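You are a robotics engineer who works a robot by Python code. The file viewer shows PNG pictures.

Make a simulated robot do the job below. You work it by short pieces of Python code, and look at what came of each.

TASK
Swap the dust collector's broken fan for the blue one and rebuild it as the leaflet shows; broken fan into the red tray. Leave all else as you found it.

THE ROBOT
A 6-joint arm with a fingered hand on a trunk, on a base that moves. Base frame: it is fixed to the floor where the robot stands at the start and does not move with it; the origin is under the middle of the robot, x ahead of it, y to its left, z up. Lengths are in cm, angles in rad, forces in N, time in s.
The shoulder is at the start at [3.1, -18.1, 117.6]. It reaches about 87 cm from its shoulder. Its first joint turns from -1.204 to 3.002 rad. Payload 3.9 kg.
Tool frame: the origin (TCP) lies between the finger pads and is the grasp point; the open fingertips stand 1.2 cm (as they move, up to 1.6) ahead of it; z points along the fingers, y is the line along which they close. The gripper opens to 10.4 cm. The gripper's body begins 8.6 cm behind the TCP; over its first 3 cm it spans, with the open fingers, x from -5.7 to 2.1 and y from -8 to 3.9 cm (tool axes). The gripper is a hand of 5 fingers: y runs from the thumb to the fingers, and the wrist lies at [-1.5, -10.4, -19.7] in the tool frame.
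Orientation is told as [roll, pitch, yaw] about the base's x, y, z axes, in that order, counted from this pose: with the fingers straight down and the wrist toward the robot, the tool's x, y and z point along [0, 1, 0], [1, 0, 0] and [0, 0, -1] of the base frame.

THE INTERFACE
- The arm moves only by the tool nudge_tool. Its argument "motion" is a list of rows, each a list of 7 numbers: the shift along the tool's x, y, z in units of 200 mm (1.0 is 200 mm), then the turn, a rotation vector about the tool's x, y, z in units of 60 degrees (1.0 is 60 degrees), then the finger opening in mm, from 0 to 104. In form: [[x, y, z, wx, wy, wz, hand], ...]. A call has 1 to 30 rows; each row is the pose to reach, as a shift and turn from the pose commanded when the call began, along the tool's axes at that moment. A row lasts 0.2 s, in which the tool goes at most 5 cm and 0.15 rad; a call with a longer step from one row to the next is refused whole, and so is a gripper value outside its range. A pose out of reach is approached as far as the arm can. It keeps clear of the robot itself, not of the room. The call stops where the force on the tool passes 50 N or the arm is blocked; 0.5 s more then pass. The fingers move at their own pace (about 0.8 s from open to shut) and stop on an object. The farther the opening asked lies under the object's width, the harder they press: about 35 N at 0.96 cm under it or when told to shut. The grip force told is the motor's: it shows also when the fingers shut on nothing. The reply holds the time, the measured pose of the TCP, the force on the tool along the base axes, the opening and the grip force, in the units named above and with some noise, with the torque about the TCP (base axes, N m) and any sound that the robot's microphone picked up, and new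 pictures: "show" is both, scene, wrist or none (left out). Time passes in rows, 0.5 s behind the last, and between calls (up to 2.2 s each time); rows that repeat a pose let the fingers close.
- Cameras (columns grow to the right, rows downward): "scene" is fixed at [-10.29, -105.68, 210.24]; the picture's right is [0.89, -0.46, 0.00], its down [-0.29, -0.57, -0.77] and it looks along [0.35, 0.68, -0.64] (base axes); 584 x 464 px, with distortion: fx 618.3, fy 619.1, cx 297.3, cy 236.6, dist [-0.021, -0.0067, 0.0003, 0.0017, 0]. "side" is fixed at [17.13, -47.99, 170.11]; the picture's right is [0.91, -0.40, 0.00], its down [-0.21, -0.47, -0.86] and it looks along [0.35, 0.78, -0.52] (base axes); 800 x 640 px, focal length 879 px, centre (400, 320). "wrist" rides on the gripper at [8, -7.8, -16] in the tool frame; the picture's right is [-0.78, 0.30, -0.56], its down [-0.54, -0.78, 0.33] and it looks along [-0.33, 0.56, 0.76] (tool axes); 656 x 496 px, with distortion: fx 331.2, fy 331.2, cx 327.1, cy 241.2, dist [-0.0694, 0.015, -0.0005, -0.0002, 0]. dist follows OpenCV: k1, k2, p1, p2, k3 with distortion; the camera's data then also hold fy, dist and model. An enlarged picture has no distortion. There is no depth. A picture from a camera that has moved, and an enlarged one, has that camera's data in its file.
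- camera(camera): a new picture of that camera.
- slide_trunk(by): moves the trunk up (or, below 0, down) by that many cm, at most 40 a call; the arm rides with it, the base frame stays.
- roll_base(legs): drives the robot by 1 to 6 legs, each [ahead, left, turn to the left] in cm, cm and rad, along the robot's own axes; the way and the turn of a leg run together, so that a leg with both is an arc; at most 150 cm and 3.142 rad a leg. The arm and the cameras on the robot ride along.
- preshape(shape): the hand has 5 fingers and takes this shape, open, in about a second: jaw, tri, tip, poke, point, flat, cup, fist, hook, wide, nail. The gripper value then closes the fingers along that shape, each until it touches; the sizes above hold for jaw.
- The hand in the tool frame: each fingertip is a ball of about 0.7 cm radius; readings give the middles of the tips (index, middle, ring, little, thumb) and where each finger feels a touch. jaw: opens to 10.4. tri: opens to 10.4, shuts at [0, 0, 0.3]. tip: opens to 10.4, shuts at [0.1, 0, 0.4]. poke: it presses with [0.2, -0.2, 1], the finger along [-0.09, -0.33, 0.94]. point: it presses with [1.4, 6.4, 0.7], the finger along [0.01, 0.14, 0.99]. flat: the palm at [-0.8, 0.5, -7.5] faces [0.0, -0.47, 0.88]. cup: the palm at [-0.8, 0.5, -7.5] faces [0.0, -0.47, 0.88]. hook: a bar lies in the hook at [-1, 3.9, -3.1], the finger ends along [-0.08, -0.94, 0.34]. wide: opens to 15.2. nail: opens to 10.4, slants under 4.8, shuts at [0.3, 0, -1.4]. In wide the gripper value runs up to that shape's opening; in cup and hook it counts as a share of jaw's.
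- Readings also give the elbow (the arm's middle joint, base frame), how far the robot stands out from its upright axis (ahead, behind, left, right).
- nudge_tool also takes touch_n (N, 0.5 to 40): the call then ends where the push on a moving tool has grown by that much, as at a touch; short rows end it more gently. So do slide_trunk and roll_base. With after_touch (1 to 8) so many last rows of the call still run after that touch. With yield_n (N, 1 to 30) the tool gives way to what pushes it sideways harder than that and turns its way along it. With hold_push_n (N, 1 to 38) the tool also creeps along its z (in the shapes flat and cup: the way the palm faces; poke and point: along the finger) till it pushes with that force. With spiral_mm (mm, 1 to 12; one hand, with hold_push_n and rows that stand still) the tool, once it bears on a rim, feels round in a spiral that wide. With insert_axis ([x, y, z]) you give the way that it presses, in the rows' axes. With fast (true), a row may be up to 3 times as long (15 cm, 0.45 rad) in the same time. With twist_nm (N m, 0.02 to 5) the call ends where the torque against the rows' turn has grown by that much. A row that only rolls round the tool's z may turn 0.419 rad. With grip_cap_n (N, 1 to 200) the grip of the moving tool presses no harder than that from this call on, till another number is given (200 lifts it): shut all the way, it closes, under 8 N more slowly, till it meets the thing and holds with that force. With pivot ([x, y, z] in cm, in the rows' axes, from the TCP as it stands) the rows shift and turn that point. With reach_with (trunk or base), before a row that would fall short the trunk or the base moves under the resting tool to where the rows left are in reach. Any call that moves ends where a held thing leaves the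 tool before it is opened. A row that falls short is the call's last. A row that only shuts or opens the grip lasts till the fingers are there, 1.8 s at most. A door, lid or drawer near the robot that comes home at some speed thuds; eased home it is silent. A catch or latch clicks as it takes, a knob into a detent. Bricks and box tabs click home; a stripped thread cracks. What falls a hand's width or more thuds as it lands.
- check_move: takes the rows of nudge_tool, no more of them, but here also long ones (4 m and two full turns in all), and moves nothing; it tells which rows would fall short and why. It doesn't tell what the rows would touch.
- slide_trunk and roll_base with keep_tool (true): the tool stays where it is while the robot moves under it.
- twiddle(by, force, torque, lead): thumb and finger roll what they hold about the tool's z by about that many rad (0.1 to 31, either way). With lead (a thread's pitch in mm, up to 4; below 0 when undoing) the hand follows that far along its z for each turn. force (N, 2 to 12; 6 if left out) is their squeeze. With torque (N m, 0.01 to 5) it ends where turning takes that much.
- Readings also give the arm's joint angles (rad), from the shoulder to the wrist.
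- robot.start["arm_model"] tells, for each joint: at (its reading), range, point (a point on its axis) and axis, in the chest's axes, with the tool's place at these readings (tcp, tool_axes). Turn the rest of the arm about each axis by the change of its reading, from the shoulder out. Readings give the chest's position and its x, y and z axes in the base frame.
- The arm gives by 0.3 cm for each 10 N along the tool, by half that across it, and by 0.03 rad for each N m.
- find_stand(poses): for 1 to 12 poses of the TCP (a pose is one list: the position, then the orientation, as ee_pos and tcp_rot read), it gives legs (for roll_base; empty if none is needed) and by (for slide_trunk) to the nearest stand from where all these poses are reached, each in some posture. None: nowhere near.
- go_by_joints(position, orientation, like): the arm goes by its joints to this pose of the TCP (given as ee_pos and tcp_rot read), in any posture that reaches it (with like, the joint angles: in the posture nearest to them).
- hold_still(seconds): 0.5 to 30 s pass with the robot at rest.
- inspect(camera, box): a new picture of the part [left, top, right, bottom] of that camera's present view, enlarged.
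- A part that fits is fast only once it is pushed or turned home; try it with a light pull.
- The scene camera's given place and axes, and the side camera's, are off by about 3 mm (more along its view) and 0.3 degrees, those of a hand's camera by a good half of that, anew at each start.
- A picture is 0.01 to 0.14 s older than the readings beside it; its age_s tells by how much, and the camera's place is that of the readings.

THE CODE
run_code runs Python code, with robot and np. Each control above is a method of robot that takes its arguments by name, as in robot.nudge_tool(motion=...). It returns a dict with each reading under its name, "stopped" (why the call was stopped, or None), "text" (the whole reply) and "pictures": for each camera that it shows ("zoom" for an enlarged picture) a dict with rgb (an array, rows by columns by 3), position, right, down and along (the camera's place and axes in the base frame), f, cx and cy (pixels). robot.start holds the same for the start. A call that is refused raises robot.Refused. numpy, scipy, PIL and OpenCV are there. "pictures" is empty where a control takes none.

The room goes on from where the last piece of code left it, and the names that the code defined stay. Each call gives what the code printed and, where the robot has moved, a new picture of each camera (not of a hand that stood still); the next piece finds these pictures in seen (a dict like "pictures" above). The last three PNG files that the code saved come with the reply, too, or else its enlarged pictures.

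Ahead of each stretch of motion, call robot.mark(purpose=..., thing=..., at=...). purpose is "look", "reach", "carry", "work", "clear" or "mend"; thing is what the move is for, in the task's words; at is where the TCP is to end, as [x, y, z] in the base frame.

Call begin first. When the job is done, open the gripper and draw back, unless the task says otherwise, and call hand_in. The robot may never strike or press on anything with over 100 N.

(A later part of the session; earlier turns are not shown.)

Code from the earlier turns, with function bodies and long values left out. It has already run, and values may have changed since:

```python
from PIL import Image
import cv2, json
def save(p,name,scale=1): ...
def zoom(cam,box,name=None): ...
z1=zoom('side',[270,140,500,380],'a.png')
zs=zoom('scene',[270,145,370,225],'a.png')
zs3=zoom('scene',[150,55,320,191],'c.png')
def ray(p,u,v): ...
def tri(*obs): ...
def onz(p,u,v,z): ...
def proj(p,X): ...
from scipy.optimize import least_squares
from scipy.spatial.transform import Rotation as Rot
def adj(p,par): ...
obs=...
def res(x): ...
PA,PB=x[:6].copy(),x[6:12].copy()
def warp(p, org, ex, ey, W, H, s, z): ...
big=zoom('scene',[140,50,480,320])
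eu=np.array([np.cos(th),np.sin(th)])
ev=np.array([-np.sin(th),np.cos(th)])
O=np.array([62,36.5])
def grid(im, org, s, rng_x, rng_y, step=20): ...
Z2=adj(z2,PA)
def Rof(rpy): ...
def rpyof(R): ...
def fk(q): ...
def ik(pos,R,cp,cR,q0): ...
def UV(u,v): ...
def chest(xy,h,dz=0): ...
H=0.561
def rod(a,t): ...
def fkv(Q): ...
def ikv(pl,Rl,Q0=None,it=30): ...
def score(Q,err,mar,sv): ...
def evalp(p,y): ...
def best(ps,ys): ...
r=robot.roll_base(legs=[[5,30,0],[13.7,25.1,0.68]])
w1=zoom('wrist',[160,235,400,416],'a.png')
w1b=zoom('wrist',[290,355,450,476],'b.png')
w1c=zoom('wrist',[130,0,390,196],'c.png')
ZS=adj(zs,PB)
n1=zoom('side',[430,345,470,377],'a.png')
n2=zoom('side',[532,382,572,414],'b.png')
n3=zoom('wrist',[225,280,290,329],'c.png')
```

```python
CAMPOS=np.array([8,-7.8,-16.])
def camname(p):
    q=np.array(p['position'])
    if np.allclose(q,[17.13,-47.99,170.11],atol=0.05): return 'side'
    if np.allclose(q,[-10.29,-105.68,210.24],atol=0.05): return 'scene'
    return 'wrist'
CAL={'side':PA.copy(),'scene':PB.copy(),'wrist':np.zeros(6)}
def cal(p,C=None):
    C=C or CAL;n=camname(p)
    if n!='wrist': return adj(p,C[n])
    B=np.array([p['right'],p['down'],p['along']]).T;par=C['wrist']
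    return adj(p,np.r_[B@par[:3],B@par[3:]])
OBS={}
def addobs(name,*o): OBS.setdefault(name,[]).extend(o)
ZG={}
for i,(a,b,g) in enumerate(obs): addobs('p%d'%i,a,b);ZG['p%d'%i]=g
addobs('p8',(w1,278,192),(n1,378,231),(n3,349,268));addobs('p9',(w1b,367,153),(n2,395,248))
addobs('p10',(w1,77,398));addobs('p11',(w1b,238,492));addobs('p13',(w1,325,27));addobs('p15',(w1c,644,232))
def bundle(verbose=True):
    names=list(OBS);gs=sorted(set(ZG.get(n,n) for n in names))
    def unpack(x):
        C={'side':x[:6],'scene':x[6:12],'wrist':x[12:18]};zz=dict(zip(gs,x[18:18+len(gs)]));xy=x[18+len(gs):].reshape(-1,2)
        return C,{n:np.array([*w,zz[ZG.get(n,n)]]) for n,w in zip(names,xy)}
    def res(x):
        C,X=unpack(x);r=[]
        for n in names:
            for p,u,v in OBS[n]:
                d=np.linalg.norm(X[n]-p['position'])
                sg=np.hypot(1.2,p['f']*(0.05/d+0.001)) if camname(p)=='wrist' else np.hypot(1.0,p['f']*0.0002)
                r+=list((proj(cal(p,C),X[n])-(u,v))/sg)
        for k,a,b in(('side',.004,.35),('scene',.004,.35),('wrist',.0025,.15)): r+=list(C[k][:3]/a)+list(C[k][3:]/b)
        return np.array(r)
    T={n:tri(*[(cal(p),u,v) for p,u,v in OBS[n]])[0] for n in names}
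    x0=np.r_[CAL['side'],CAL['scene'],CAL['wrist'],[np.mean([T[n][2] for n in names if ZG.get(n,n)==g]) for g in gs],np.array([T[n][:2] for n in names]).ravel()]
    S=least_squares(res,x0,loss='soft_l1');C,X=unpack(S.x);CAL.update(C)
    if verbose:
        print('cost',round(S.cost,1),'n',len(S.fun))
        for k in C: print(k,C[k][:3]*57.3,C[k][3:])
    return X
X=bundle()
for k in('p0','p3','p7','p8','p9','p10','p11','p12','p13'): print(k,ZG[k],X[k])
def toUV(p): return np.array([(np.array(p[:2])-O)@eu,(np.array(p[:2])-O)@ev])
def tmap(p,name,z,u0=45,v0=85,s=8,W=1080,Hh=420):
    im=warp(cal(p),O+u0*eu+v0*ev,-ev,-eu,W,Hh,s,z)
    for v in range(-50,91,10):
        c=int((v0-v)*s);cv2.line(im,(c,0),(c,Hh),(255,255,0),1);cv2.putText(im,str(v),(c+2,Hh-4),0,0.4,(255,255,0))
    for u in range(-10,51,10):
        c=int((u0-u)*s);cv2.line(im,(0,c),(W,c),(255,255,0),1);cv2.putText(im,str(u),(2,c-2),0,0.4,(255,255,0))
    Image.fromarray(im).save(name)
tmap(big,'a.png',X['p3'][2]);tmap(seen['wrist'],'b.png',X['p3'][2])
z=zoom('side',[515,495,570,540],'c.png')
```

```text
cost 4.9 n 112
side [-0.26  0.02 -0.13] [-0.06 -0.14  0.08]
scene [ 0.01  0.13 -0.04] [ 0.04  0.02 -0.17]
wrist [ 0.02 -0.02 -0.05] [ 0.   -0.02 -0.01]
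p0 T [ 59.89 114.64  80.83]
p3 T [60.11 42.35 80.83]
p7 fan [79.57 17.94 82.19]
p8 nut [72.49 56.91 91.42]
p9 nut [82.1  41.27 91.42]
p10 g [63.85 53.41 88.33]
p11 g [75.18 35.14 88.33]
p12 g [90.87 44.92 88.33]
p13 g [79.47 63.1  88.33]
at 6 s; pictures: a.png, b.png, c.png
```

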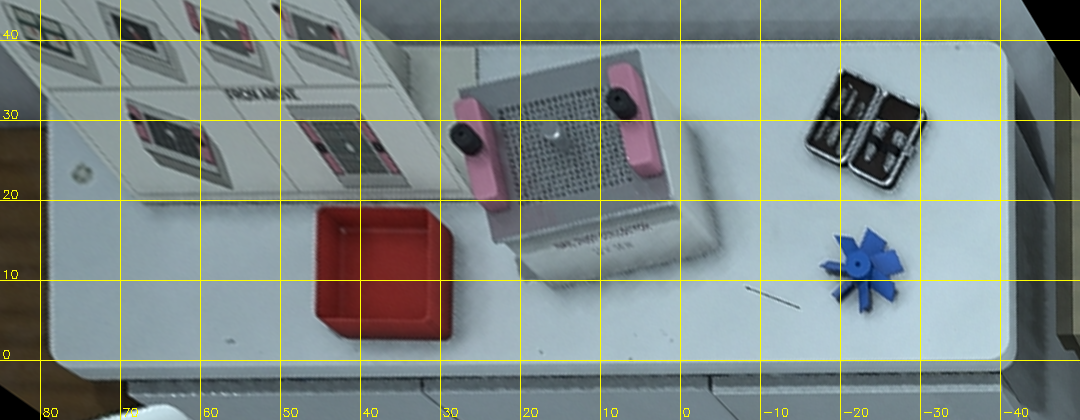

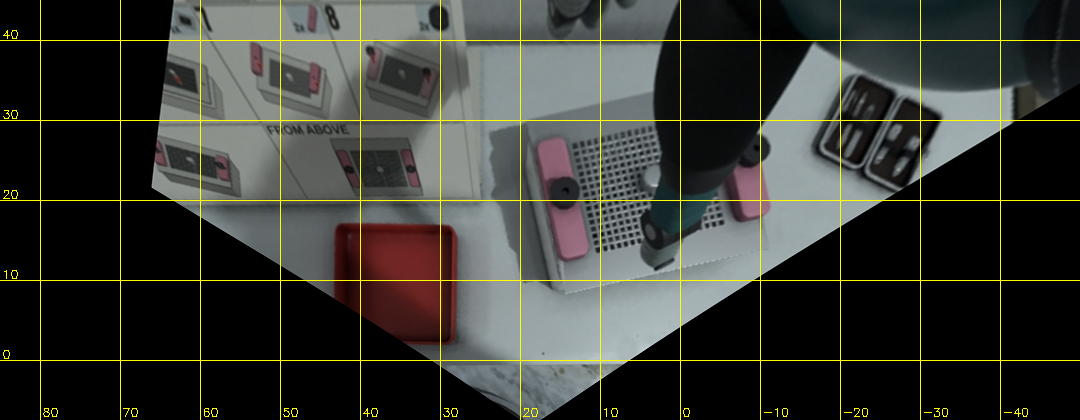

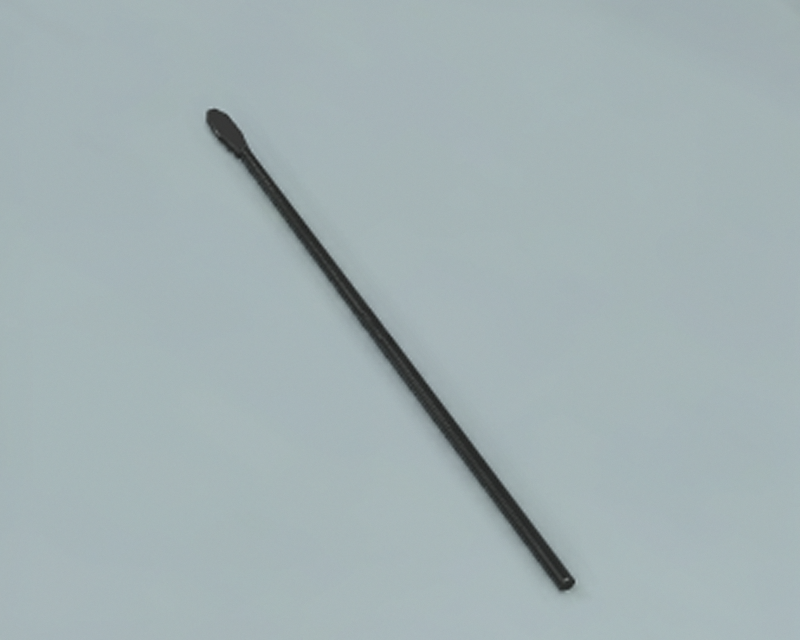

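```python
last=r
def chestnow(r=None):
    r=r or last;return np.array(r['chest position']),Rot.from_matrix(np.array(r['chest axes']).T).as_matrix()
def reach(poses,dz=0):
    cp,cR=chestnow();cp=cp+[0,0,dz]
    pl=np.array([cR.T@(np.array(p[:3])-cp) for p in poses]);Rl=np.array([cR.T@Rof([0,0,p[3]]) for p in poses])
    Q,err,mar,sv,P=ikv(pl,Rl,it=50);return score(Q,err,mar,sv),Q,P@cR.T+cp
ys=np.array([-1.6,-1.24,-1.01,-0.7,-0.3,0,0.33,0.56,0.9,1.2,1.6,1.9])
print('%-16s'%'',ys)
for nm,(u,v),zz in[('nutL',toUV([72.5,56.9]),91),('nutL+',toUV([72.5,56.9]),97),('nutR',toUV([82.1,41.3]),91),('cen',toUV([77.3,49.1]),84),('cen+',toUV([77.3,49.1]),96),('barL',(8,23.5),82),('barR',(18,-10.5),82),('nL',(3.5,15),82),('nR',(3,-11),82),('guard',(4.5,2.5),83),('grille',(9,56),83),('grille+',(9,56),94),('pad',(9,62),83),('pad',(9,50),83),('tray',(9,35.5),83),('fan',toUV([79.6,17.9]),82)]:
    print('%-16s'%nm,reach([[*UV(u,v),zz,y] for y in ys])[0])
```

```text
[-1.6  -1.24 -1.01 -0.7  -0.3   0.    0.33  0.56  0.9   1.2   1.6   1.9 ]
nutL             [0.06 0.17 0.26 0.39 0.54 0.64 0.61 0.59 0.56 0.52 0.45 0.33]
nutL+            [-0.28  0.04  0.13  0.24  0.38  0.47  0.52  0.5   0.48  0.47  0.45  0.24]
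nutR             [ 0.    0.35  0.43  0.5   0.52  0.49  0.43  0.39  0.32  0.19 -0.49 -0.87]
cen              [ 0.03  0.36  0.46  0.56  0.63  0.65  0.56  0.5   0.43  0.35  0.08 -0.39]
cen+             [0.06 0.15 0.22 0.34 0.49 0.51 0.46 0.43 0.41 0.39 0.32 0.21]
barL             [0.1  0.25 0.31 0.32 0.36 0.41 0.51 0.59 0.61 0.59 0.61 0.5 ]
barR             [-0.41  0.    0.24  0.36  0.41  0.35  0.27  0.18 -0.4  -0.92 -1.53 -1.84]
nL               [0.03 0.2  0.33 0.49 0.57 0.61 0.59 0.56 0.51 0.48 0.5  0.49]
nR               [ 0.29  0.45  0.44  0.41  0.31  0.2   0.11  0.08  0.21  0.25  0.17 -0.04]
guard            [0.08 0.24 0.36 0.55 0.52 0.46 0.37 0.31 0.26 0.32 0.35 0.34]
grille           [-1.27 -1.05 -1.21 -1.05 -0.94 -0.94 -0.84 -0.7  -0.35  0.01  0.1   0.15]
grille+          [-0.93 -1.08 -1.08 -1.37 -1.6  -1.66 -1.58 -1.4  -0.96 -0.45  0.04  0.1 ]
pad              [-1.82 -1.79 -1.61 -2.07 -1.67 -1.24 -1.19 -1.09 -0.81 -0.42  0.03  0.08]
pad              [-0.59 -0.49 -0.45 -0.47 -0.57 -0.53 -0.38 -0.2   0.03  0.1   0.19  0.24]
tray             [0.15 0.13 0.11 0.1  0.11 0.13 0.19 0.25 0.35 0.43 0.52 0.46]
fan              [-0.43  0.11  0.24  0.3   0.26  0.19  0.   -0.6  -1.24 -1.8  -2.37 -2.3 ]
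at 6 s; pictures: none, as the robot has not moved
```

```python
def pose(r=None):
    r=r or last;return np.array(r['ee_pos'],float),Rof(r['tcp_rot'])
def asR(y): return Rof([0,0,y]) if np.isscalar(y) else (Rof(y) if np.shape(y)==(3,) else y)
def brief(r):
    print('t',r['t'],'pos',r['ee_pos'],'rot',r['tcp_rot'],'F',r['wrist_force'],'T',r['wrist_torque'],'open',r['opening'],'grip',r['grip_force'],'stopped',r['stopped'])
    known=('t:','ee_pos','tcp_rot','wrist_force:','wrist_torque','opening','grip_force','shape','fingertips','joint angles','elbow','trunk travel','robot x','stands out','chest ')
    for l in r['text'].split('\n'):
        if not l.startswith(known): print('   |',l)
OPEN=104.
def mkrows(ps,Rs,os_,base=None):
    p0,Rc=base or pose()
    return [[*map(float,Rc.T@(p-p0)/20),*map(float,Rot.from_matrix(Rc.T@R).as_rotvec()/(np.pi/3)),float(o)] for p,R,o in zip(ps,Rs,os_)]
def plan(wps,step=3.6,rstep=0.125,blend=3.0,nmin=2):
    # wps: (pos, yaw|R|None, opening|None); corners are rounded, speed is eased
    p0,Rc=pose();P=[p0];RR=[Rc];OO=[OPEN]
    for p,y,o in wps:
        P.append(np.array(p,float));RR.append(RR[-1] if y is None else asR(y));OO.append(OO[-1] if o is None else o)
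    V=[np.zeros(3)]
    for a in RR[1:]:
        V.append(Rot.from_matrix(a@Rc.T).as_rotvec())
    K=np.c_[np.array(P),np.array(V),OO]
    def L(a,b): return max(np.linalg.norm(a[:3]-b[:3]),np.linalg.norm(a[3:6]-b[3:6])*step/rstep,1e-6)
    pts=[K[0]]
    for i in range(1,len(K)-1):
        la,lb=L(K[i-1],K[i]),L(K[i],K[i+1])
        a=K[i]+(K[i-1]-K[i])*min(blend/la,0.5);b=K[i]+(K[i+1]-K[i])*min(blend/lb,0.5)
        for t in np.linspace(0,1,9): pts.append((1-t)**2*a+2*t*(1-t)*K[i]+t*t*b)
    pts.append(K[-1]);pts=np.array(pts)
    s=np.r_[0,np.cumsum([L(a,b) for a,b in zip(pts[:-1],pts[1:])])]
    n=max(nmin,int(np.ceil(s[-1]/step))+2)
    w=np.minimum(1,np.minimum(np.arange(n)+0.8,n-np.arange(n)-0.4)/2.0);ss=np.cumsum(w)/w.sum()*s[-1]
    Q=np.array([np.interp(ss,s,pts[:,k]) for k in range(7)]).T
    return Q[:,:3],[Rot.from_rotvec(v).as_matrix()@Rc for v in Q[:,3:6]],Q[:,6]
def nudge(rows,**kw):
    global last,OPEN
    last=robot.nudge_tool(motion=rows,**kw);OPEN=rows[-1][6];brief(last);return last
def go(wps,step=3.6,rstep=0.125,blend=3.0,hold=0,check=True,nmin=2,**kw):
    ps,Rs,os_=plan(wps,step,rstep,blend,nmin);rows=mkrows(ps,Rs,os_);rows+=[rows[-1]]*hold
    assert len(rows)<=30,len(rows)
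    if check:
        sc=ikcheck(ps,Rs)
        if sc.min()<0.02: print('reach scores',sc);raise RuntimeError('reach')
    return nudge(rows,**kw)
def ikcheck(ps,Rs):
    cp,cR=chestnow();pl=np.array([cR.T@(p-cp) for p in ps]);Rl=np.array([cR.T@R for R in Rs])
    Q,err,mar,sv,P=ikv(pl,Rl,it=50);return score(Q,err,mar,sv)
def shape(s):
    global last,OPEN
    last=robot.preshape(shape=s);OPEN=104.;brief(last);print(last['fingertips'])
YB=H-np.pi/2
robot.mark(purpose='reach',thing='left black nut',at=[72.5,56.9,91.2])
shape('tip')
go([([72.5,56.9,95.5],YB,46)])
print(last['fingertips'],last['joint angles'])
rr=robot.camera(camera='wrist');print(rr.keys(),rr['text'])
```

```text
t 7.2 pos [68.39, 55.87, 107.83] rot [-0.003, -0.001, 0.675] F [-0.3, 0.2, 0.1] T [-0.01, 0.02, 0.0] open 9.77 grip 0.0 stopped None
[[0.02, 5.85, 0.22], [-0.92, -0.25, -4.58], [-2.59, -0.66, -5.3], [-3.69, -0.87, -5.39], [-0.01, -5.91, 0.2]]
t 11.6 pos [72.41, 57.1, 95.8] rot [-0.001, 0.001, -1.011] F [0.0, 0.2, 0.3] T [0.0, 0.01, -0.01] open 4.3 grip 0.0 stopped None
   | joints allow a turn about the tool's z of: [0.349, -3.316]
[[0.09, 3.07, 0.42], [-0.91, -0.43, -4.7], [-2.46, -0.79, -5.56], [-3.58, -0.77, -6.22], [0.06, -3.11, 0.31]] [0.546, 0.138, 0.0, 1.337, -0.553, -1.868, 1.443]
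dict_keys(['stopped', 'text', 'taken', 'pictures']) taken
at 12 s; pictures: scene, wrist, side
```

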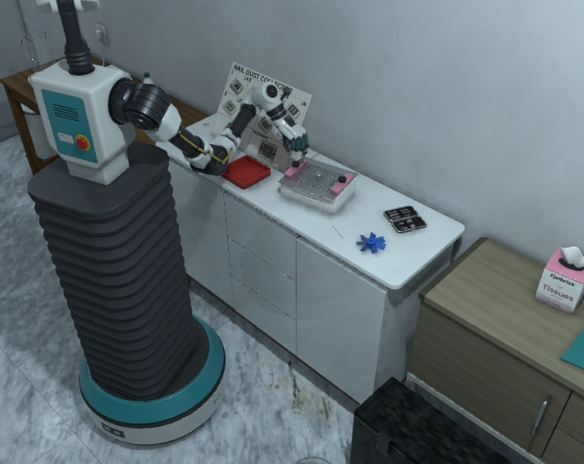

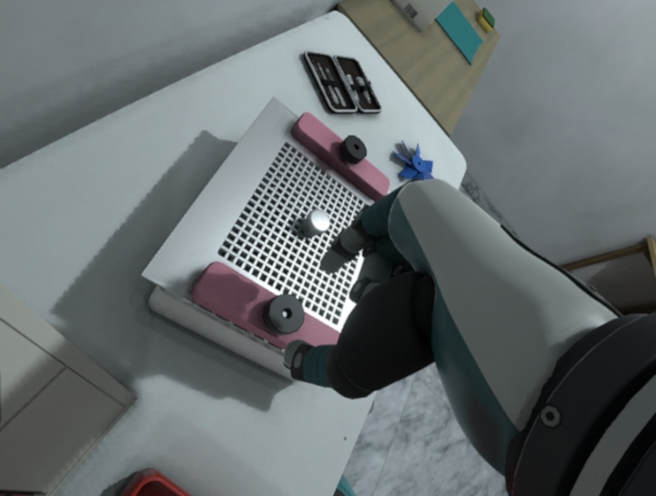

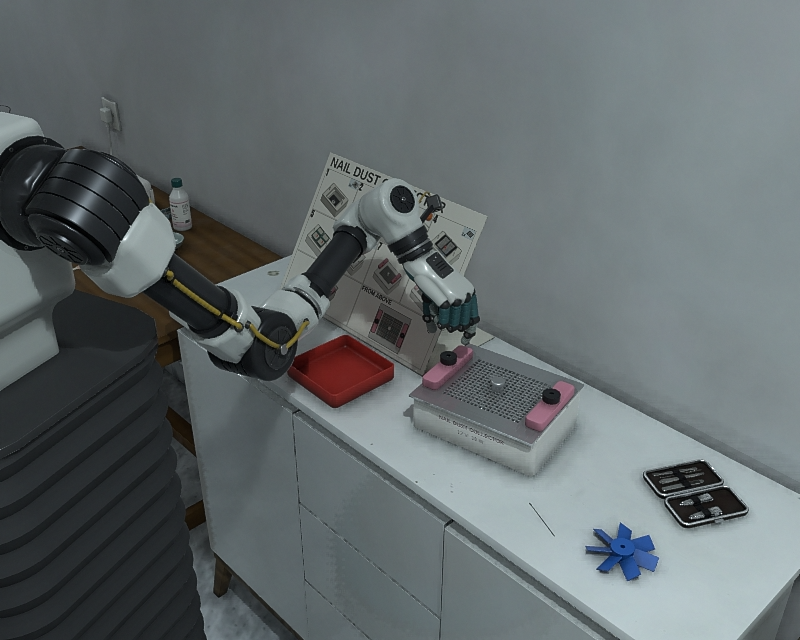

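```python
def wposes(n=8):
    L=[robot.inspect(camera='wrist',box=[300,200,340,230])['pictures']['zoom'] for _ in range(n)]
    P=np.array([p['position'] for p in L]);Rm=Rot.from_matrix([np.array([p['right'],p['down'],p['along']]).T for p in L])
    return P,Rm
P,Rm=wposes(10);print(P);print(((Rm*Rm.mean().inv()).as_rotvec()*1000))
w2a=zoom('wrist',[245,280,325,340],'a.png');w2b=zoom('wrist',[260,85,440,221],'b.png');w2c=zoom('wrist',[125,190,345,356],'c.png')
```

```text
[[ 75.28  67.94 111.72]
 [ 75.28  67.94 111.72]
 [ 75.28  67.94 111.72]
 [ 75.28  67.94 111.72]
 [ 75.28  67.94 111.72]
 [ 75.28  67.94 111.72]
 [ 75.28  67.94 111.72]
 [ 75.28  67.94 111.72]
 [ 75.28  67.94 111.72]
 [ 75.28  67.94 111.72]]
[[-0. -0.  0.]
 [-0. -0.  0.]
 [-0. -0.  0.]
 [-0. -0.  0.]
 [-0. -0.  0.]
 [-0. -0.  0.]
 [-0. -0.  0.]
 [-0. -0.  0.]
 [-0. -0.  0.]
 [-0. -0.  0.]]
at 12 s; pictures: a.png, b.png, c.png
```

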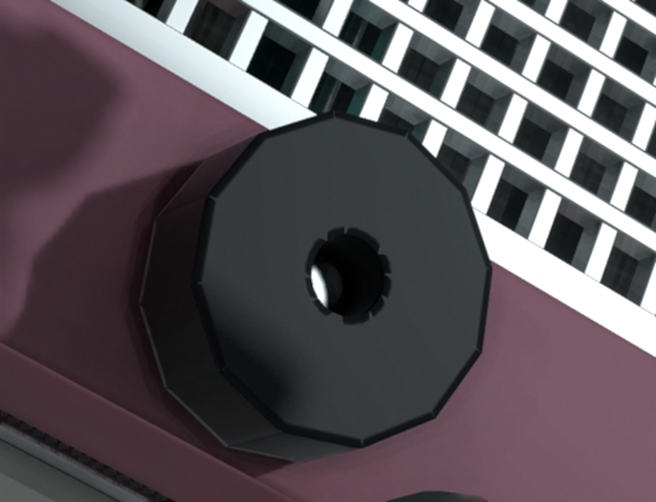

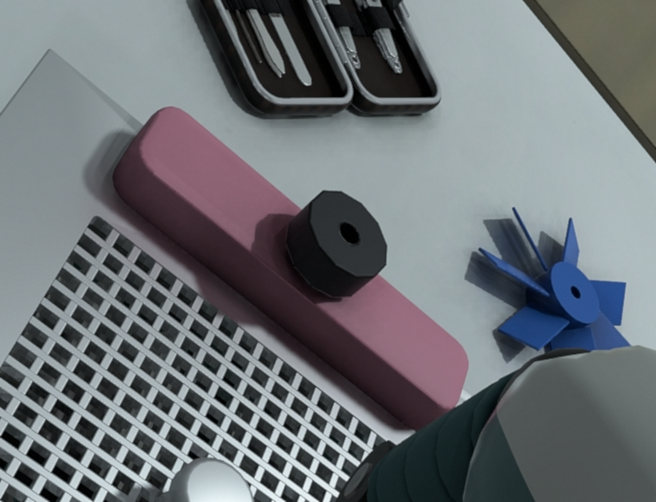

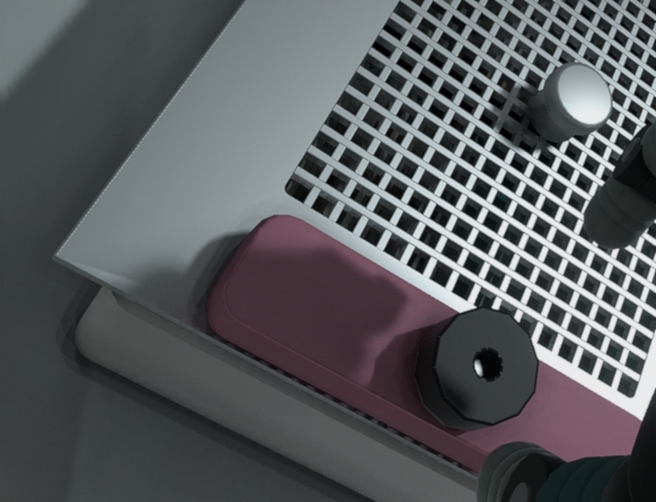

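```python
np.set_printoptions(precision=3,suppress=True,linewidth=150)
def camB(p): return Rot.from_matrix(np.array([p['right'],p['down'],p['along']]).T).as_matrix()
for p,rd in((robot.start['pictures']['wrist'],robot.start),(w1,r),(w2a,last),(seen['wrist'],last)):
    pp,R=pose(rd);print(p['position'],R.T@(p['position']-pp),(R.T@camB(p)).T.ravel())
addobs('p8',(w2a,348,276));addobs('p9',(w2b,350,233));addobs('p12',(w2b,50,49));addobs('p13',(w2c,54,258));addobs('p7',(w2b,576,293))
X=bundle()
for k in('p3','p7','p8','p9','p10','p11','p12','p13'): print(k,ZG[k],X[k],[(proj(cal(p),X[k])-(u,v)).round(1).tolist() for p,u,v in OBS[k]])
```

```text
[ 37.62 -29.87 109.76] [  8.13  -7.71 -15.95] [-0.777  0.298 -0.555 -0.534 -0.778  0.33  -0.334  0.553  0.763]
[ 57.33  57.06 123.64] [  8.104  -7.766 -15.87 ] [-0.777  0.295 -0.555 -0.534 -0.776  0.336 -0.332  0.558  0.761]
[ 75.28  67.94 111.72] [  8.172  -7.677 -15.921] [-0.776  0.297 -0.556 -0.534 -0.778  0.331 -0.334  0.554  0.762]
[ 75.28  67.94 111.72] [  8.172  -7.677 -15.921] [-0.776  0.297 -0.556 -0.534 -0.778  0.331 -0.334  0.554  0.762]
cost 8.1 n 122
side [-0.265  0.054 -0.141] [ 0.006 -0.218  0.174]
scene [ 0.007  0.147 -0.065] [ 0.1    0.059 -0.162]
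wrist [-0.054 -0.021 -0.057] [ 0.072 -0.057  0.081]
p3 T [60.07  42.079 81.063] [[-0.1, 0.3], [0.1, -0.4]]
p7 fan [79.251 17.466 82.749] [[0.4, 0.1], [-0.5, -0.5], [-0.2, 1.4]]
p8 nut [72.579 56.901 91.42 ] [[-0.6, 0.5], [0.2, 0.3], [0.9, -0.3], [-0.2, -1.0], [2.8, -3.5], [4.2, -1.3]]
p9 nut [82.189 41.237 91.42 ] [[0.7, -0.1], [0.0, 0.4], [-0.2, -0.3], [-0.3, -0.2], [-0.5, 3.0]]
p10 g [63.926 53.37  88.358] [[0.5, -0.5], [0.0, -0.4], [-1.6, 1.5]]
p11 g [75.255 35.096 88.358] [[-0.5, -0.7], [0.4, 0.9], [1.8, 0.4]]
p12 g [90.912 44.814 88.358] [[0.4, 0.5], [-0.6, 0.7], [-4.4, 0.4]]
p13 g [79.545 63.092 88.358] [[-0.4, 0.5], [0.1, -0.6], [-0.5, -2.4], [1.1, -2.0]]
at 12 s; pictures: none, as the robot has not moved
```

```python
NL=X['p8'].copy();NR=X['p9'].copy()
def txy(y): return np.array([-np.sin(y),np.cos(y),0]),np.array([np.cos(y),np.sin(y),0])
def tcp_for(c,y,off=(0.08,0)):
    a,b=txy(y);return np.array(c)-off[0]*a-off[1]*b
tg=tcp_for([NL[0],NL[1],91.4],YB)
robot.mark(purpose='reach',thing='left black nut',at=tg.tolist())
go([(tg,YB,36)],step=2.0,hold=1)
print(tg,last['fingertips'])
z=zoom('wrist',[270,250,390,341],'a.png');z=zoom('side',[420,325,490,381],'b.png')
```

```text
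t 13.1 pos [72.55, 56.78, 91.22] rot [-0.001, 0.001, -1.011] F [-0.2, -0.3, -0.5] T [-0.04, 0.02, -0.02] open 3.79 grip 0.0 stopped None
   | joints allow a turn about the tool's z of: [1.222, -3.491]
[72.511 56.859 91.4  ] [[0.03, 2.51, 0.38], [-0.91, -0.43, -4.7], [-2.46, -0.79, -5.56], [-3.58, -0.77, -6.22], [-0.02, -2.59, 0.35]]
at 13 s; pictures: scene, wrist, side, a.png, b.png
```

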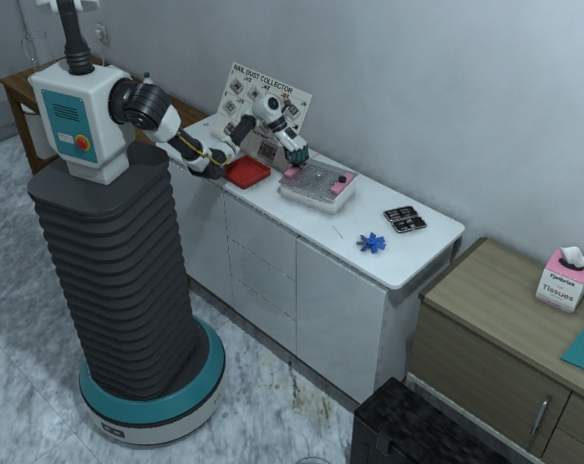

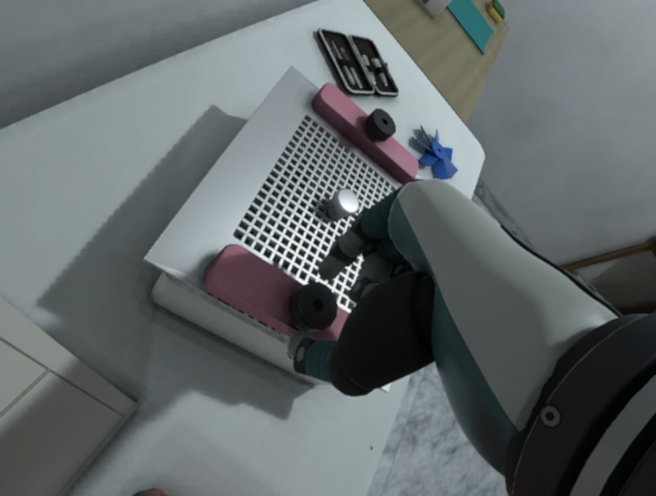

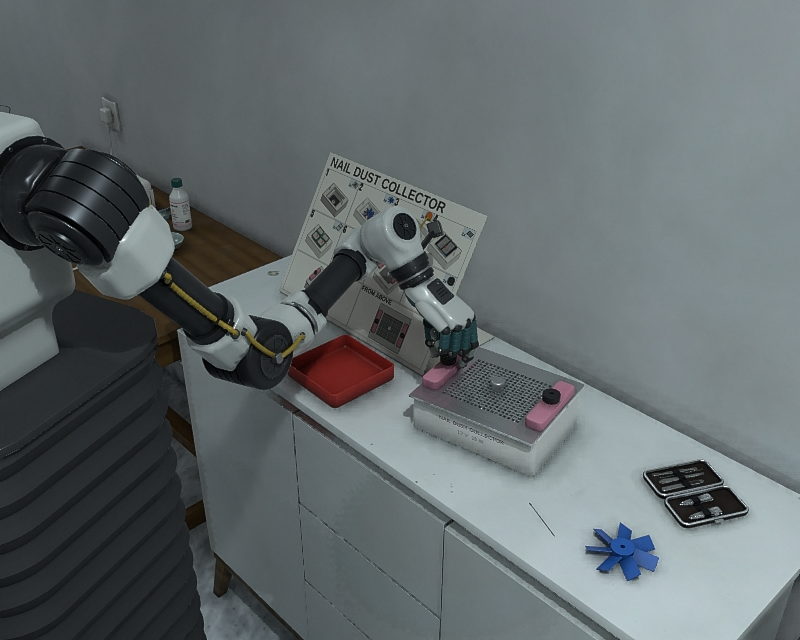

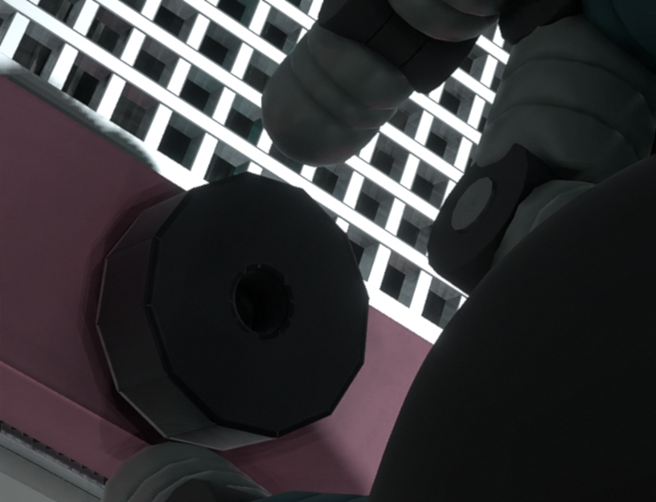

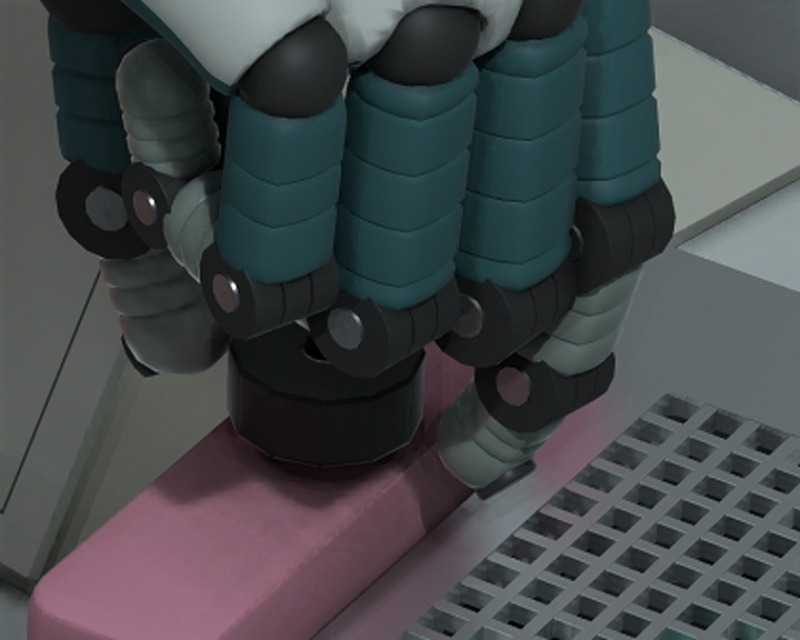

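```python
from PIL import ImageDraw
MOUNT=np.array([8.135,-7.72,-15.91]);MB=Rot.from_matrix(np.array([[-0.7767,0.2967,-0.5553],[-0.534,-0.7775,0.332],[-0.3333,0.555,0.762]]).T).as_matrix()
def campose(p):
    R=camB(p)@MB.T;return np.array(p['position'])-R@MOUNT,R
def overlay(p,name,pts=(),balls=(),lines=(),gain=1.0):
    q=cal(p);a=np.asarray(p['rgb']).astype(float)
    if gain!=1: a=255*(a/255)**(1/gain)
    im=Image.fromarray(a.astype(np.uint8));d=ImageDraw.Draw(im)
    for X_ in pts:
        u,v=proj(q,X_);d.line([u-6,v,u+6,v],fill=(255,255,0));d.line([u,v-6,u,v+6],fill=(255,255,0))
    for X_ in balls:
        u,v=proj(q,X_);rr=0.7*q['f']/((X_-q['position'])@q['along']);d.ellipse([u-rr,v-rr,u+rr,v+rr],outline=(0,255,0))
    for Ln in lines: d.line([tuple(proj(q,X_)) for X_ in Ln],fill=(255,255,0))
    im.save(name)
def circ(c,rad,n=40): return [np.array(c)+rad*np.array([np.cos(t),np.sin(t),0]) for t in np.linspace(0,2*np.pi,n)]
def tips(idx=(0,4)):
    pp,R=pose();return [pp+R@np.array(last['fingertips'][i]) for i in idx]
w3=zoom('wrist',[260,230,400,380]);s3=zoom('side',[420,325,490,381])
overlay(w3,'a.png',pts=[NL],balls=tips(),lines=[circ(NL,1.12),circ(NL-[0,0,1],1.12)],gain=1.6)
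overlay(s3,'b.png',pts=[NL],balls=tips(),lines=[circ(NL,1.12),circ(NL-[0,0,1],1.12)],gain=1.6)
print(campose(w3)[0],rpyof(campose(w3)[1]))
```

```text
[72.49  56.762 91.274] [-0.003  0.004 -1.013]
at 13 s; pictures: a.png, b.png
```

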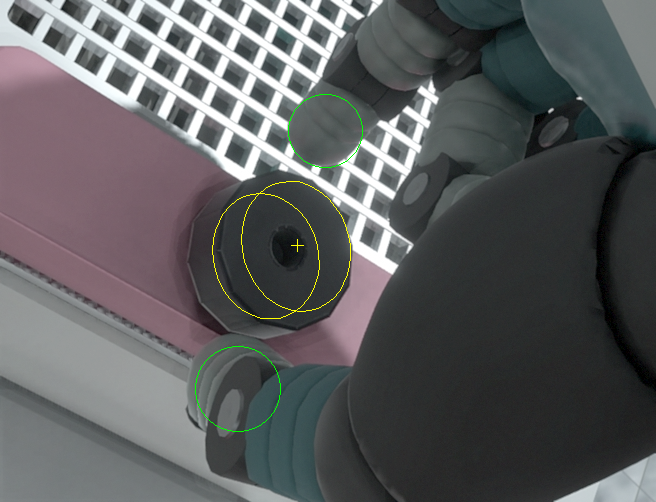

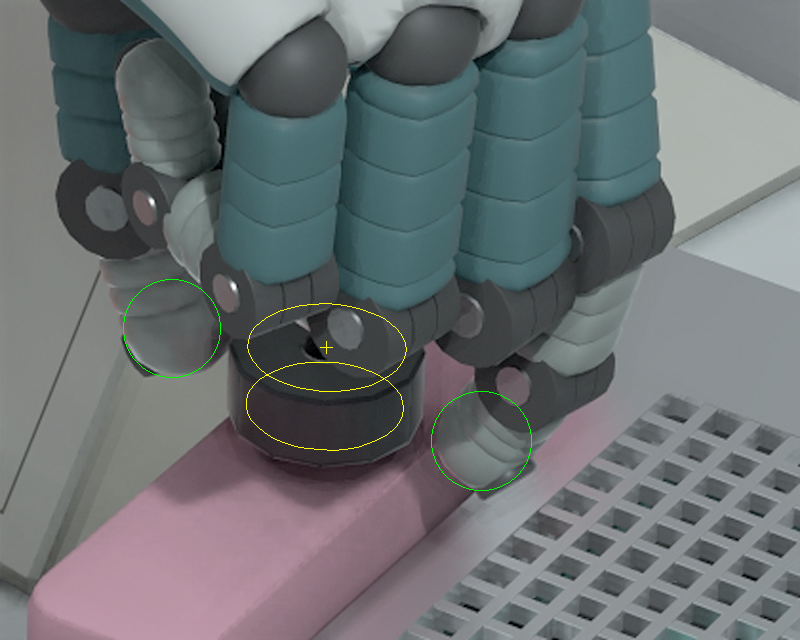

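```python
w3b=zoom('wrist',[350,100,410,145],'a.png');w3c=zoom('wrist',[285,280,345,335]);overlay(w3c,'b.png',gain=2.0)
addobs('p8',(w3,288,247))
X=bundle()
for k in('p3','p7','p8','p9','p10','p11','p12','p13'): print(k,ZG[k],X[k],[(proj(cal(p),X[k])-(u,v)).round(1).tolist() for p,u,v in OBS[k]])
```

```text
cost 9.4 n 124
side [-0.265  0.066 -0.152] [ 0.003 -0.234  0.176]
scene [ 0.008  0.158 -0.074] [ 0.095  0.038 -0.155]
wrist [-0.072 -0.051 -0.066] [ 0.081 -0.075  0.098]
p3 T [60.071 42.069 81.041] [[-0.1, 0.3], [0.1, -0.4]]
p7 fan [79.259 17.457 82.711] [[0.4, 0.1], [-0.4, -0.5], [-0.2, 1.5]]
p8 nut [72.601 56.919 91.379] [[-0.6, 0.5], [0.2, 0.3], [0.8, -0.5], [-0.3, -1.1], [2.7, -4.5], [-1.0, -0.1], [7.0, -1.3]]
p9 nut [82.207 41.239 91.379] [[0.7, -0.0], [0.1, 0.5], [-0.5, -0.3], [-0.3, -0.0], [-1.4, 3.3]]
p10 g [63.935 53.372 88.329] [[0.4, -0.5], [0.0, -0.5], [-1.5, 1.6]]
p11 g [75.265 35.091 88.329] [[-0.5, -0.7], [0.4, 0.9], [1.7, 0.5]]
p12 g [90.924 44.803 88.329] [[0.4, 0.4], [-0.6, 0.7], [-4.5, 0.6]]
p13 g [79.555 63.084 88.329] [[-0.4, 0.6], [0.1, -0.6], [-0.3, -2.0], [0.9, -1.8]]
at 13 s; pictures: a.png, b.png
```

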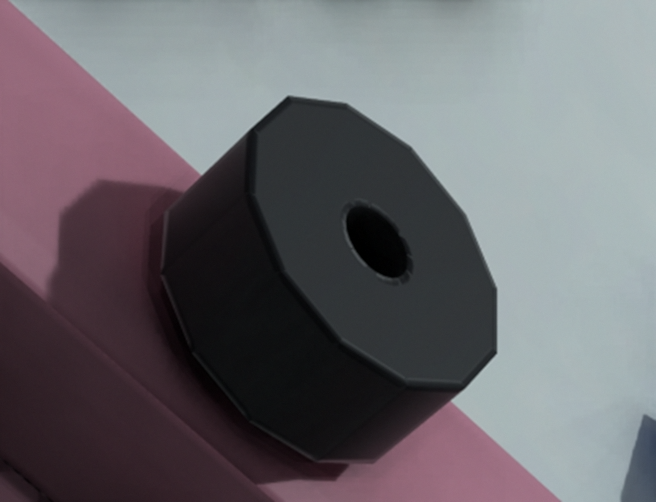

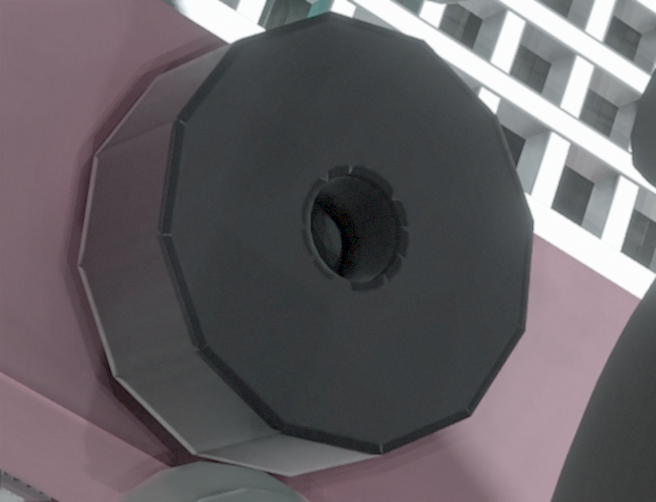

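```python
robot.mark(purpose='work',thing='left black nut',at=[72.6,56.9,91.4])
nudge([[0.13/20,-0.04/20,-0.05/20,0,0,0,20]]*2,grip_cap_n=8)
print(last['fingertips'])
sA=zoom('side',[430,340,470,372],'a.png')
last=robot.twiddle(by=-6.3,force=8,lead=-1.0);brief(last);print(last['fingertips'])
sB=zoom('side',[430,340,470,372],'b.png')
w4=zoom('wrist',[270,260,370,345]);overlay(w4,'c.png',gain=2.0)
```

```text
t 14.0 pos [72.51, 56.87, 91.33] rot [-0.001, 0.001, -1.011] F [-0.3, -0.6, 0.6] T [-0.02, 0.01, 0.03] open 2.79 grip 6.5 stopped None
   | touch: [[-0.03, 1.31, 0.4], -, -, -, -]
   | joints allow a turn about the tool's z of: [1.047, -3.491]
[[-0.03, 1.88, 0.41], [-0.91, -0.43, -4.7], [-2.46, -0.79, -5.56], [-3.58, -0.77, -6.22], [0.05, -2.17, 0.36]]
t 40.8 pos [72.55, 57.11, 91.44] rot [0.001, -0.002, 2.129] F [0.8, 0.2, 0.2] T [0.03, 0.02, 0.01] open 3.56 grip 0.1 stopped None
   | mean force: [0.16, 0.08, 0.24]
   | fingers rolled: -6.283
   | strokes: 3
[[0.02, 2.59, 0.56], [-0.91, -0.43, -4.7], [-2.43, -0.78, -5.57], [-3.58, -0.77, -6.22], [0.02, -2.57, 0.27]]
at 41 s; pictures: scene, wrist, side, a.png, b.png, c.png
```

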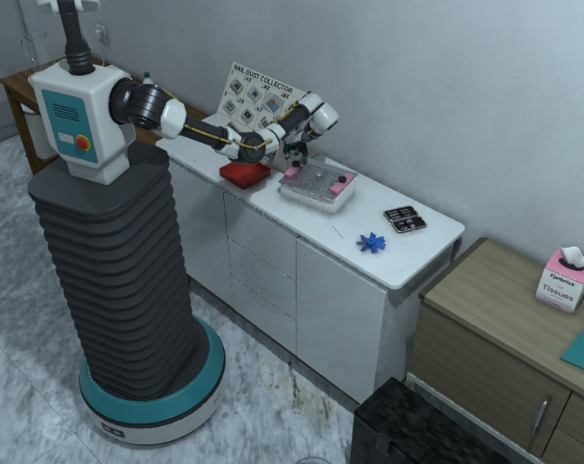

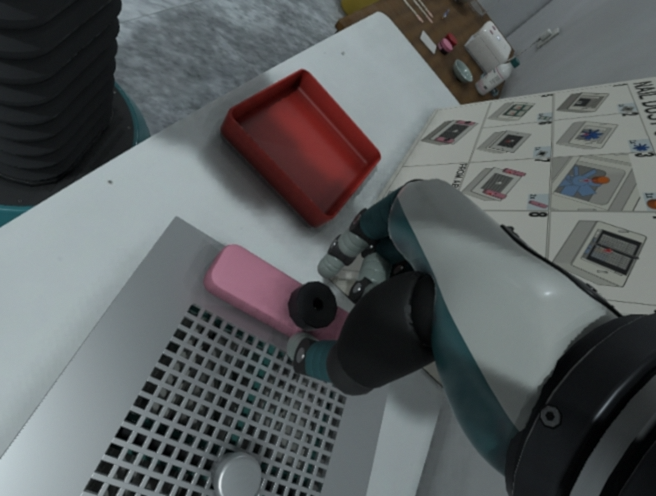

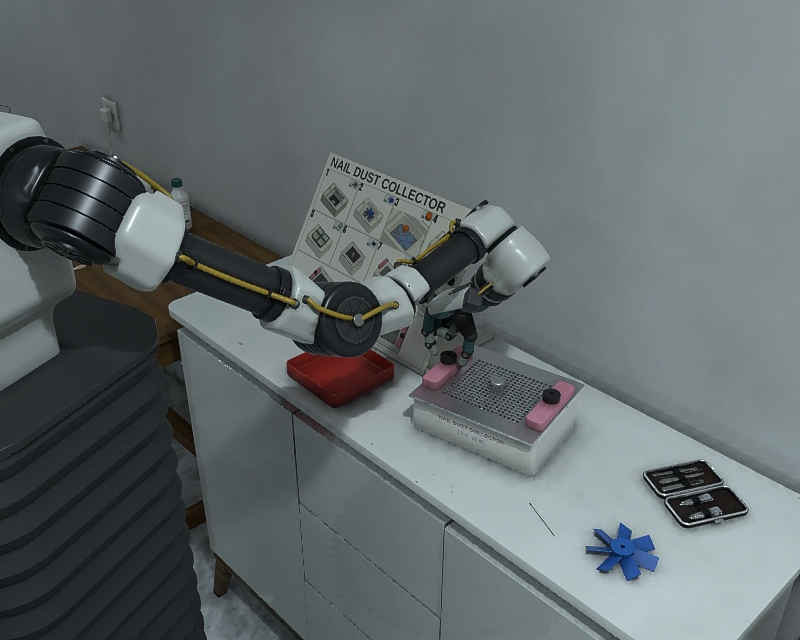

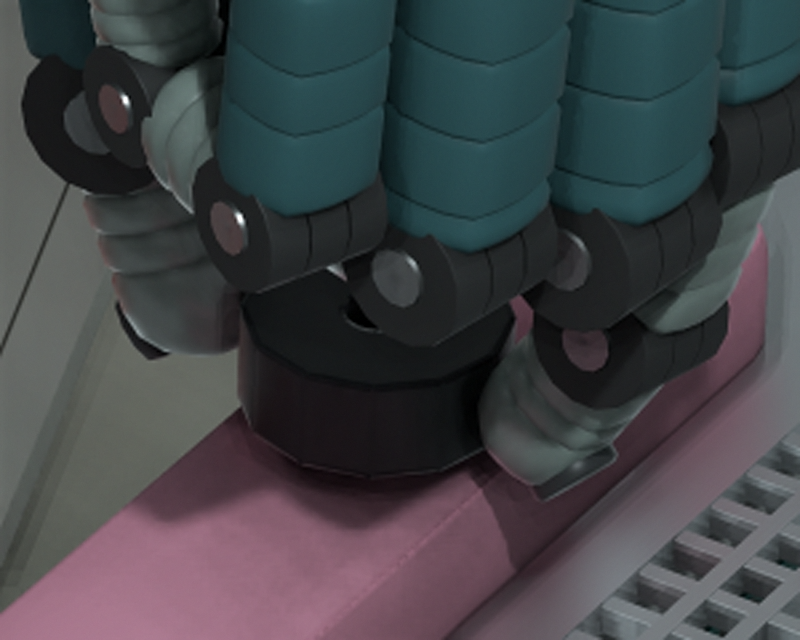

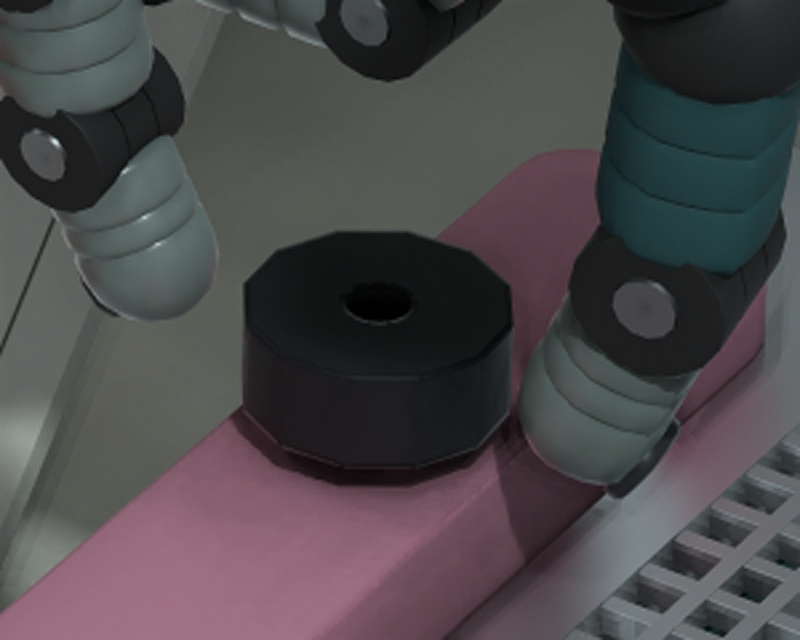

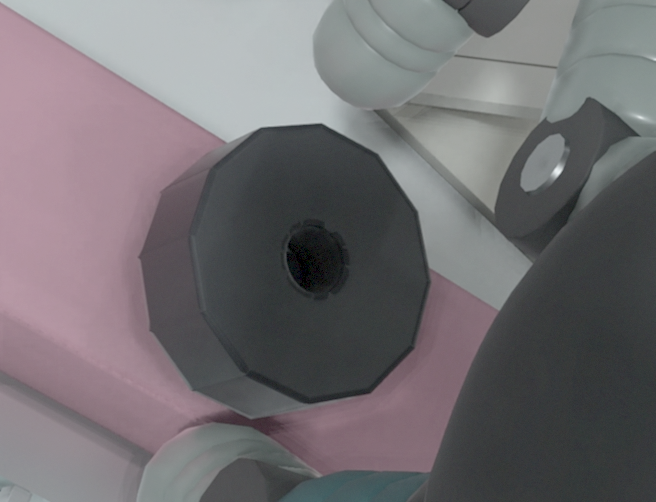

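```python
import time
w4b=zoom('wrist',[90,160,270,296],'a.png');w4c=zoom('wrist',[170,410,290,496],'b.png');w4d=zoom('wrist',[200,50,420,240],'c.png')
print(sA['f'],sA['cy'],n1['f'],n1['cy'])
```

```text
14067.1 -256.0 14067.1 -336.0
at 41 s; pictures: a.png, b.png, c.png
```

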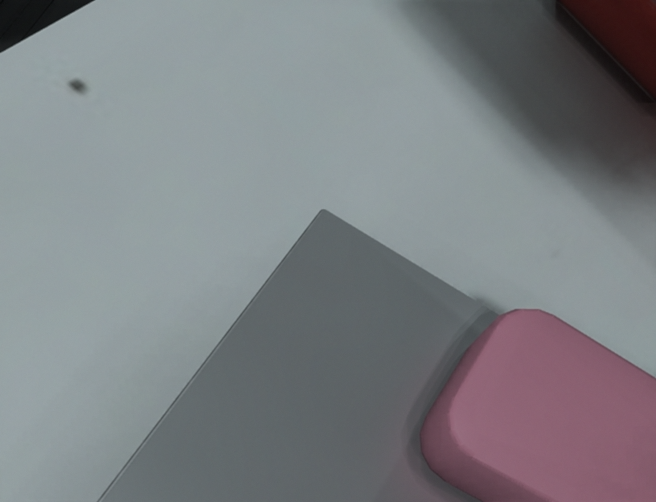

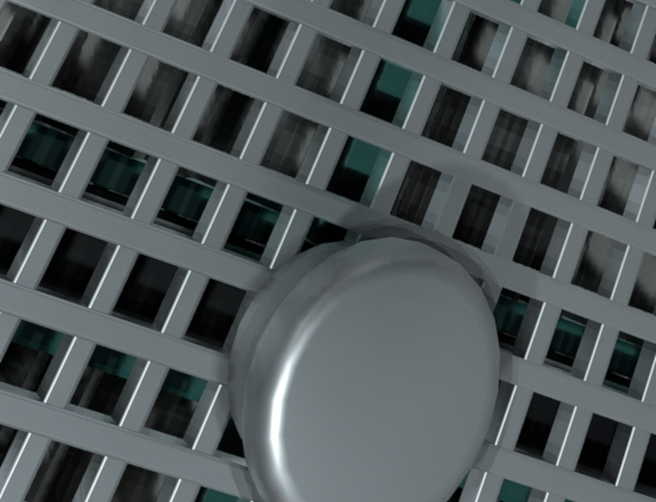

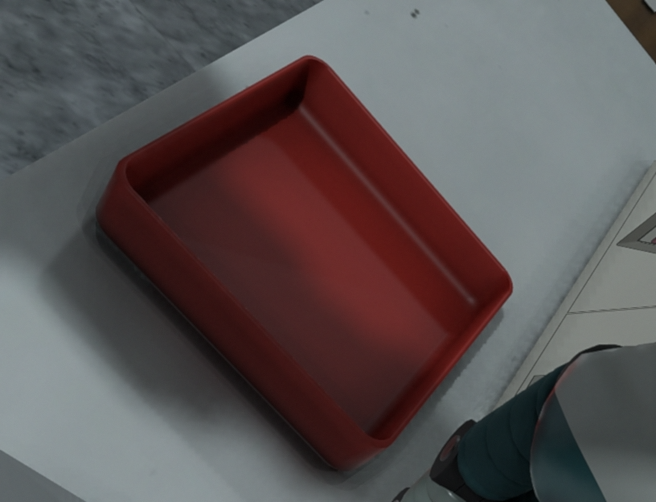

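```python
def shifted(p,d):
    q=dict(p);q['position']=np.array(p['position'])+d;return q
addobs('p8',(shifted(w4,[0,0,-0.108]),316,259));addobs('p10',(w4b,323,208));addobs('p3',(w4b,77,86));addobs('p1',(w4d,415,13))
X=bundle()
for k in('p1','p3','p7','p8','p9','p10','p11','p12','p13'): print(k,ZG[k],X[k],[(proj(cal(p),X[k])-(u,v)).round(1).tolist() for p,u,v in OBS[k]])
print(campose(w4)[0],pose()[0])
for nm,p,uv,zz in(('w3',w3,(288,247),X['p8'][2]),('w4',w4,(316,259),X['p8'][2]+0.108)):
    c=onz(cal(p),*uv,zz);pp,R=campose(p);print(nm,c,R.T@(c-pp))
```

```text
cost 249.3 n 132
side [-0.249  0.086 -0.112] [ 0.083 -0.067  0.227]
scene [ 0.032  0.15  -0.031] [ 0.105  0.035 -0.094]
wrist [ 0.009 -0.049 -0.014] [0.085 0.006 0.014]
p1 T [46.191 91.171 80.434] [[-0.2, 1.8], [-1.1, -0.1], [1.7, 13.3]]
p3 T [63.654 50.071 80.434] [[-0.3, -88.8], [-2.1, -58.0], [-7.3, 327.8]]
p7 fan [79.207 17.627 82.837] [[0.5, 0.2], [-0.7, -1.0], [-0.3, 2.1]]
p8 nut [72.517 57.004 91.535] [[-0.3, 0.6], [0.6, 0.2], [0.2, -3.4], [0.7, -0.5], [0.2, -15.3], [6.2, 3.3], [11.0, -0.2], [1.1, -0.7]]
p9 nut [82.111 41.348 91.535] [[0.7, 0.1], [-0.1, 0.3], [-0.4, -3.6], [-0.2, 0.3], [0.6, 3.7]]
p10 g [63.845 53.457 88.505] [[0.2, -0.5], [0.1, -0.8], [-2.8, -0.8], [-5.8, 1.4]]
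p11 g [75.157 35.172 88.505] [[-0.5, -0.3], [0.2, 0.7], [2.3, -0.3]]
p12 g [90.811 44.906 88.505] [[0.6, 0.3], [-0.8, 0.5], [-2.6, 0.9]]
p13 g [79.461 63.168 88.505] [[-0.2, 0.3], [0.4, -0.8], [-0.9, -4.6], [2.0, -0.5]]
[72.63  57.195 91.713] [72.55 57.11 91.44]
w3 [72.628 57.201 91.535] [ 0.348 -0.3   -0.26 ]
w4 [72.517 56.99  91.643] [ 0.204 -0.116  0.07 ]
at 41 s; pictures: none, as the robot has not moved
```

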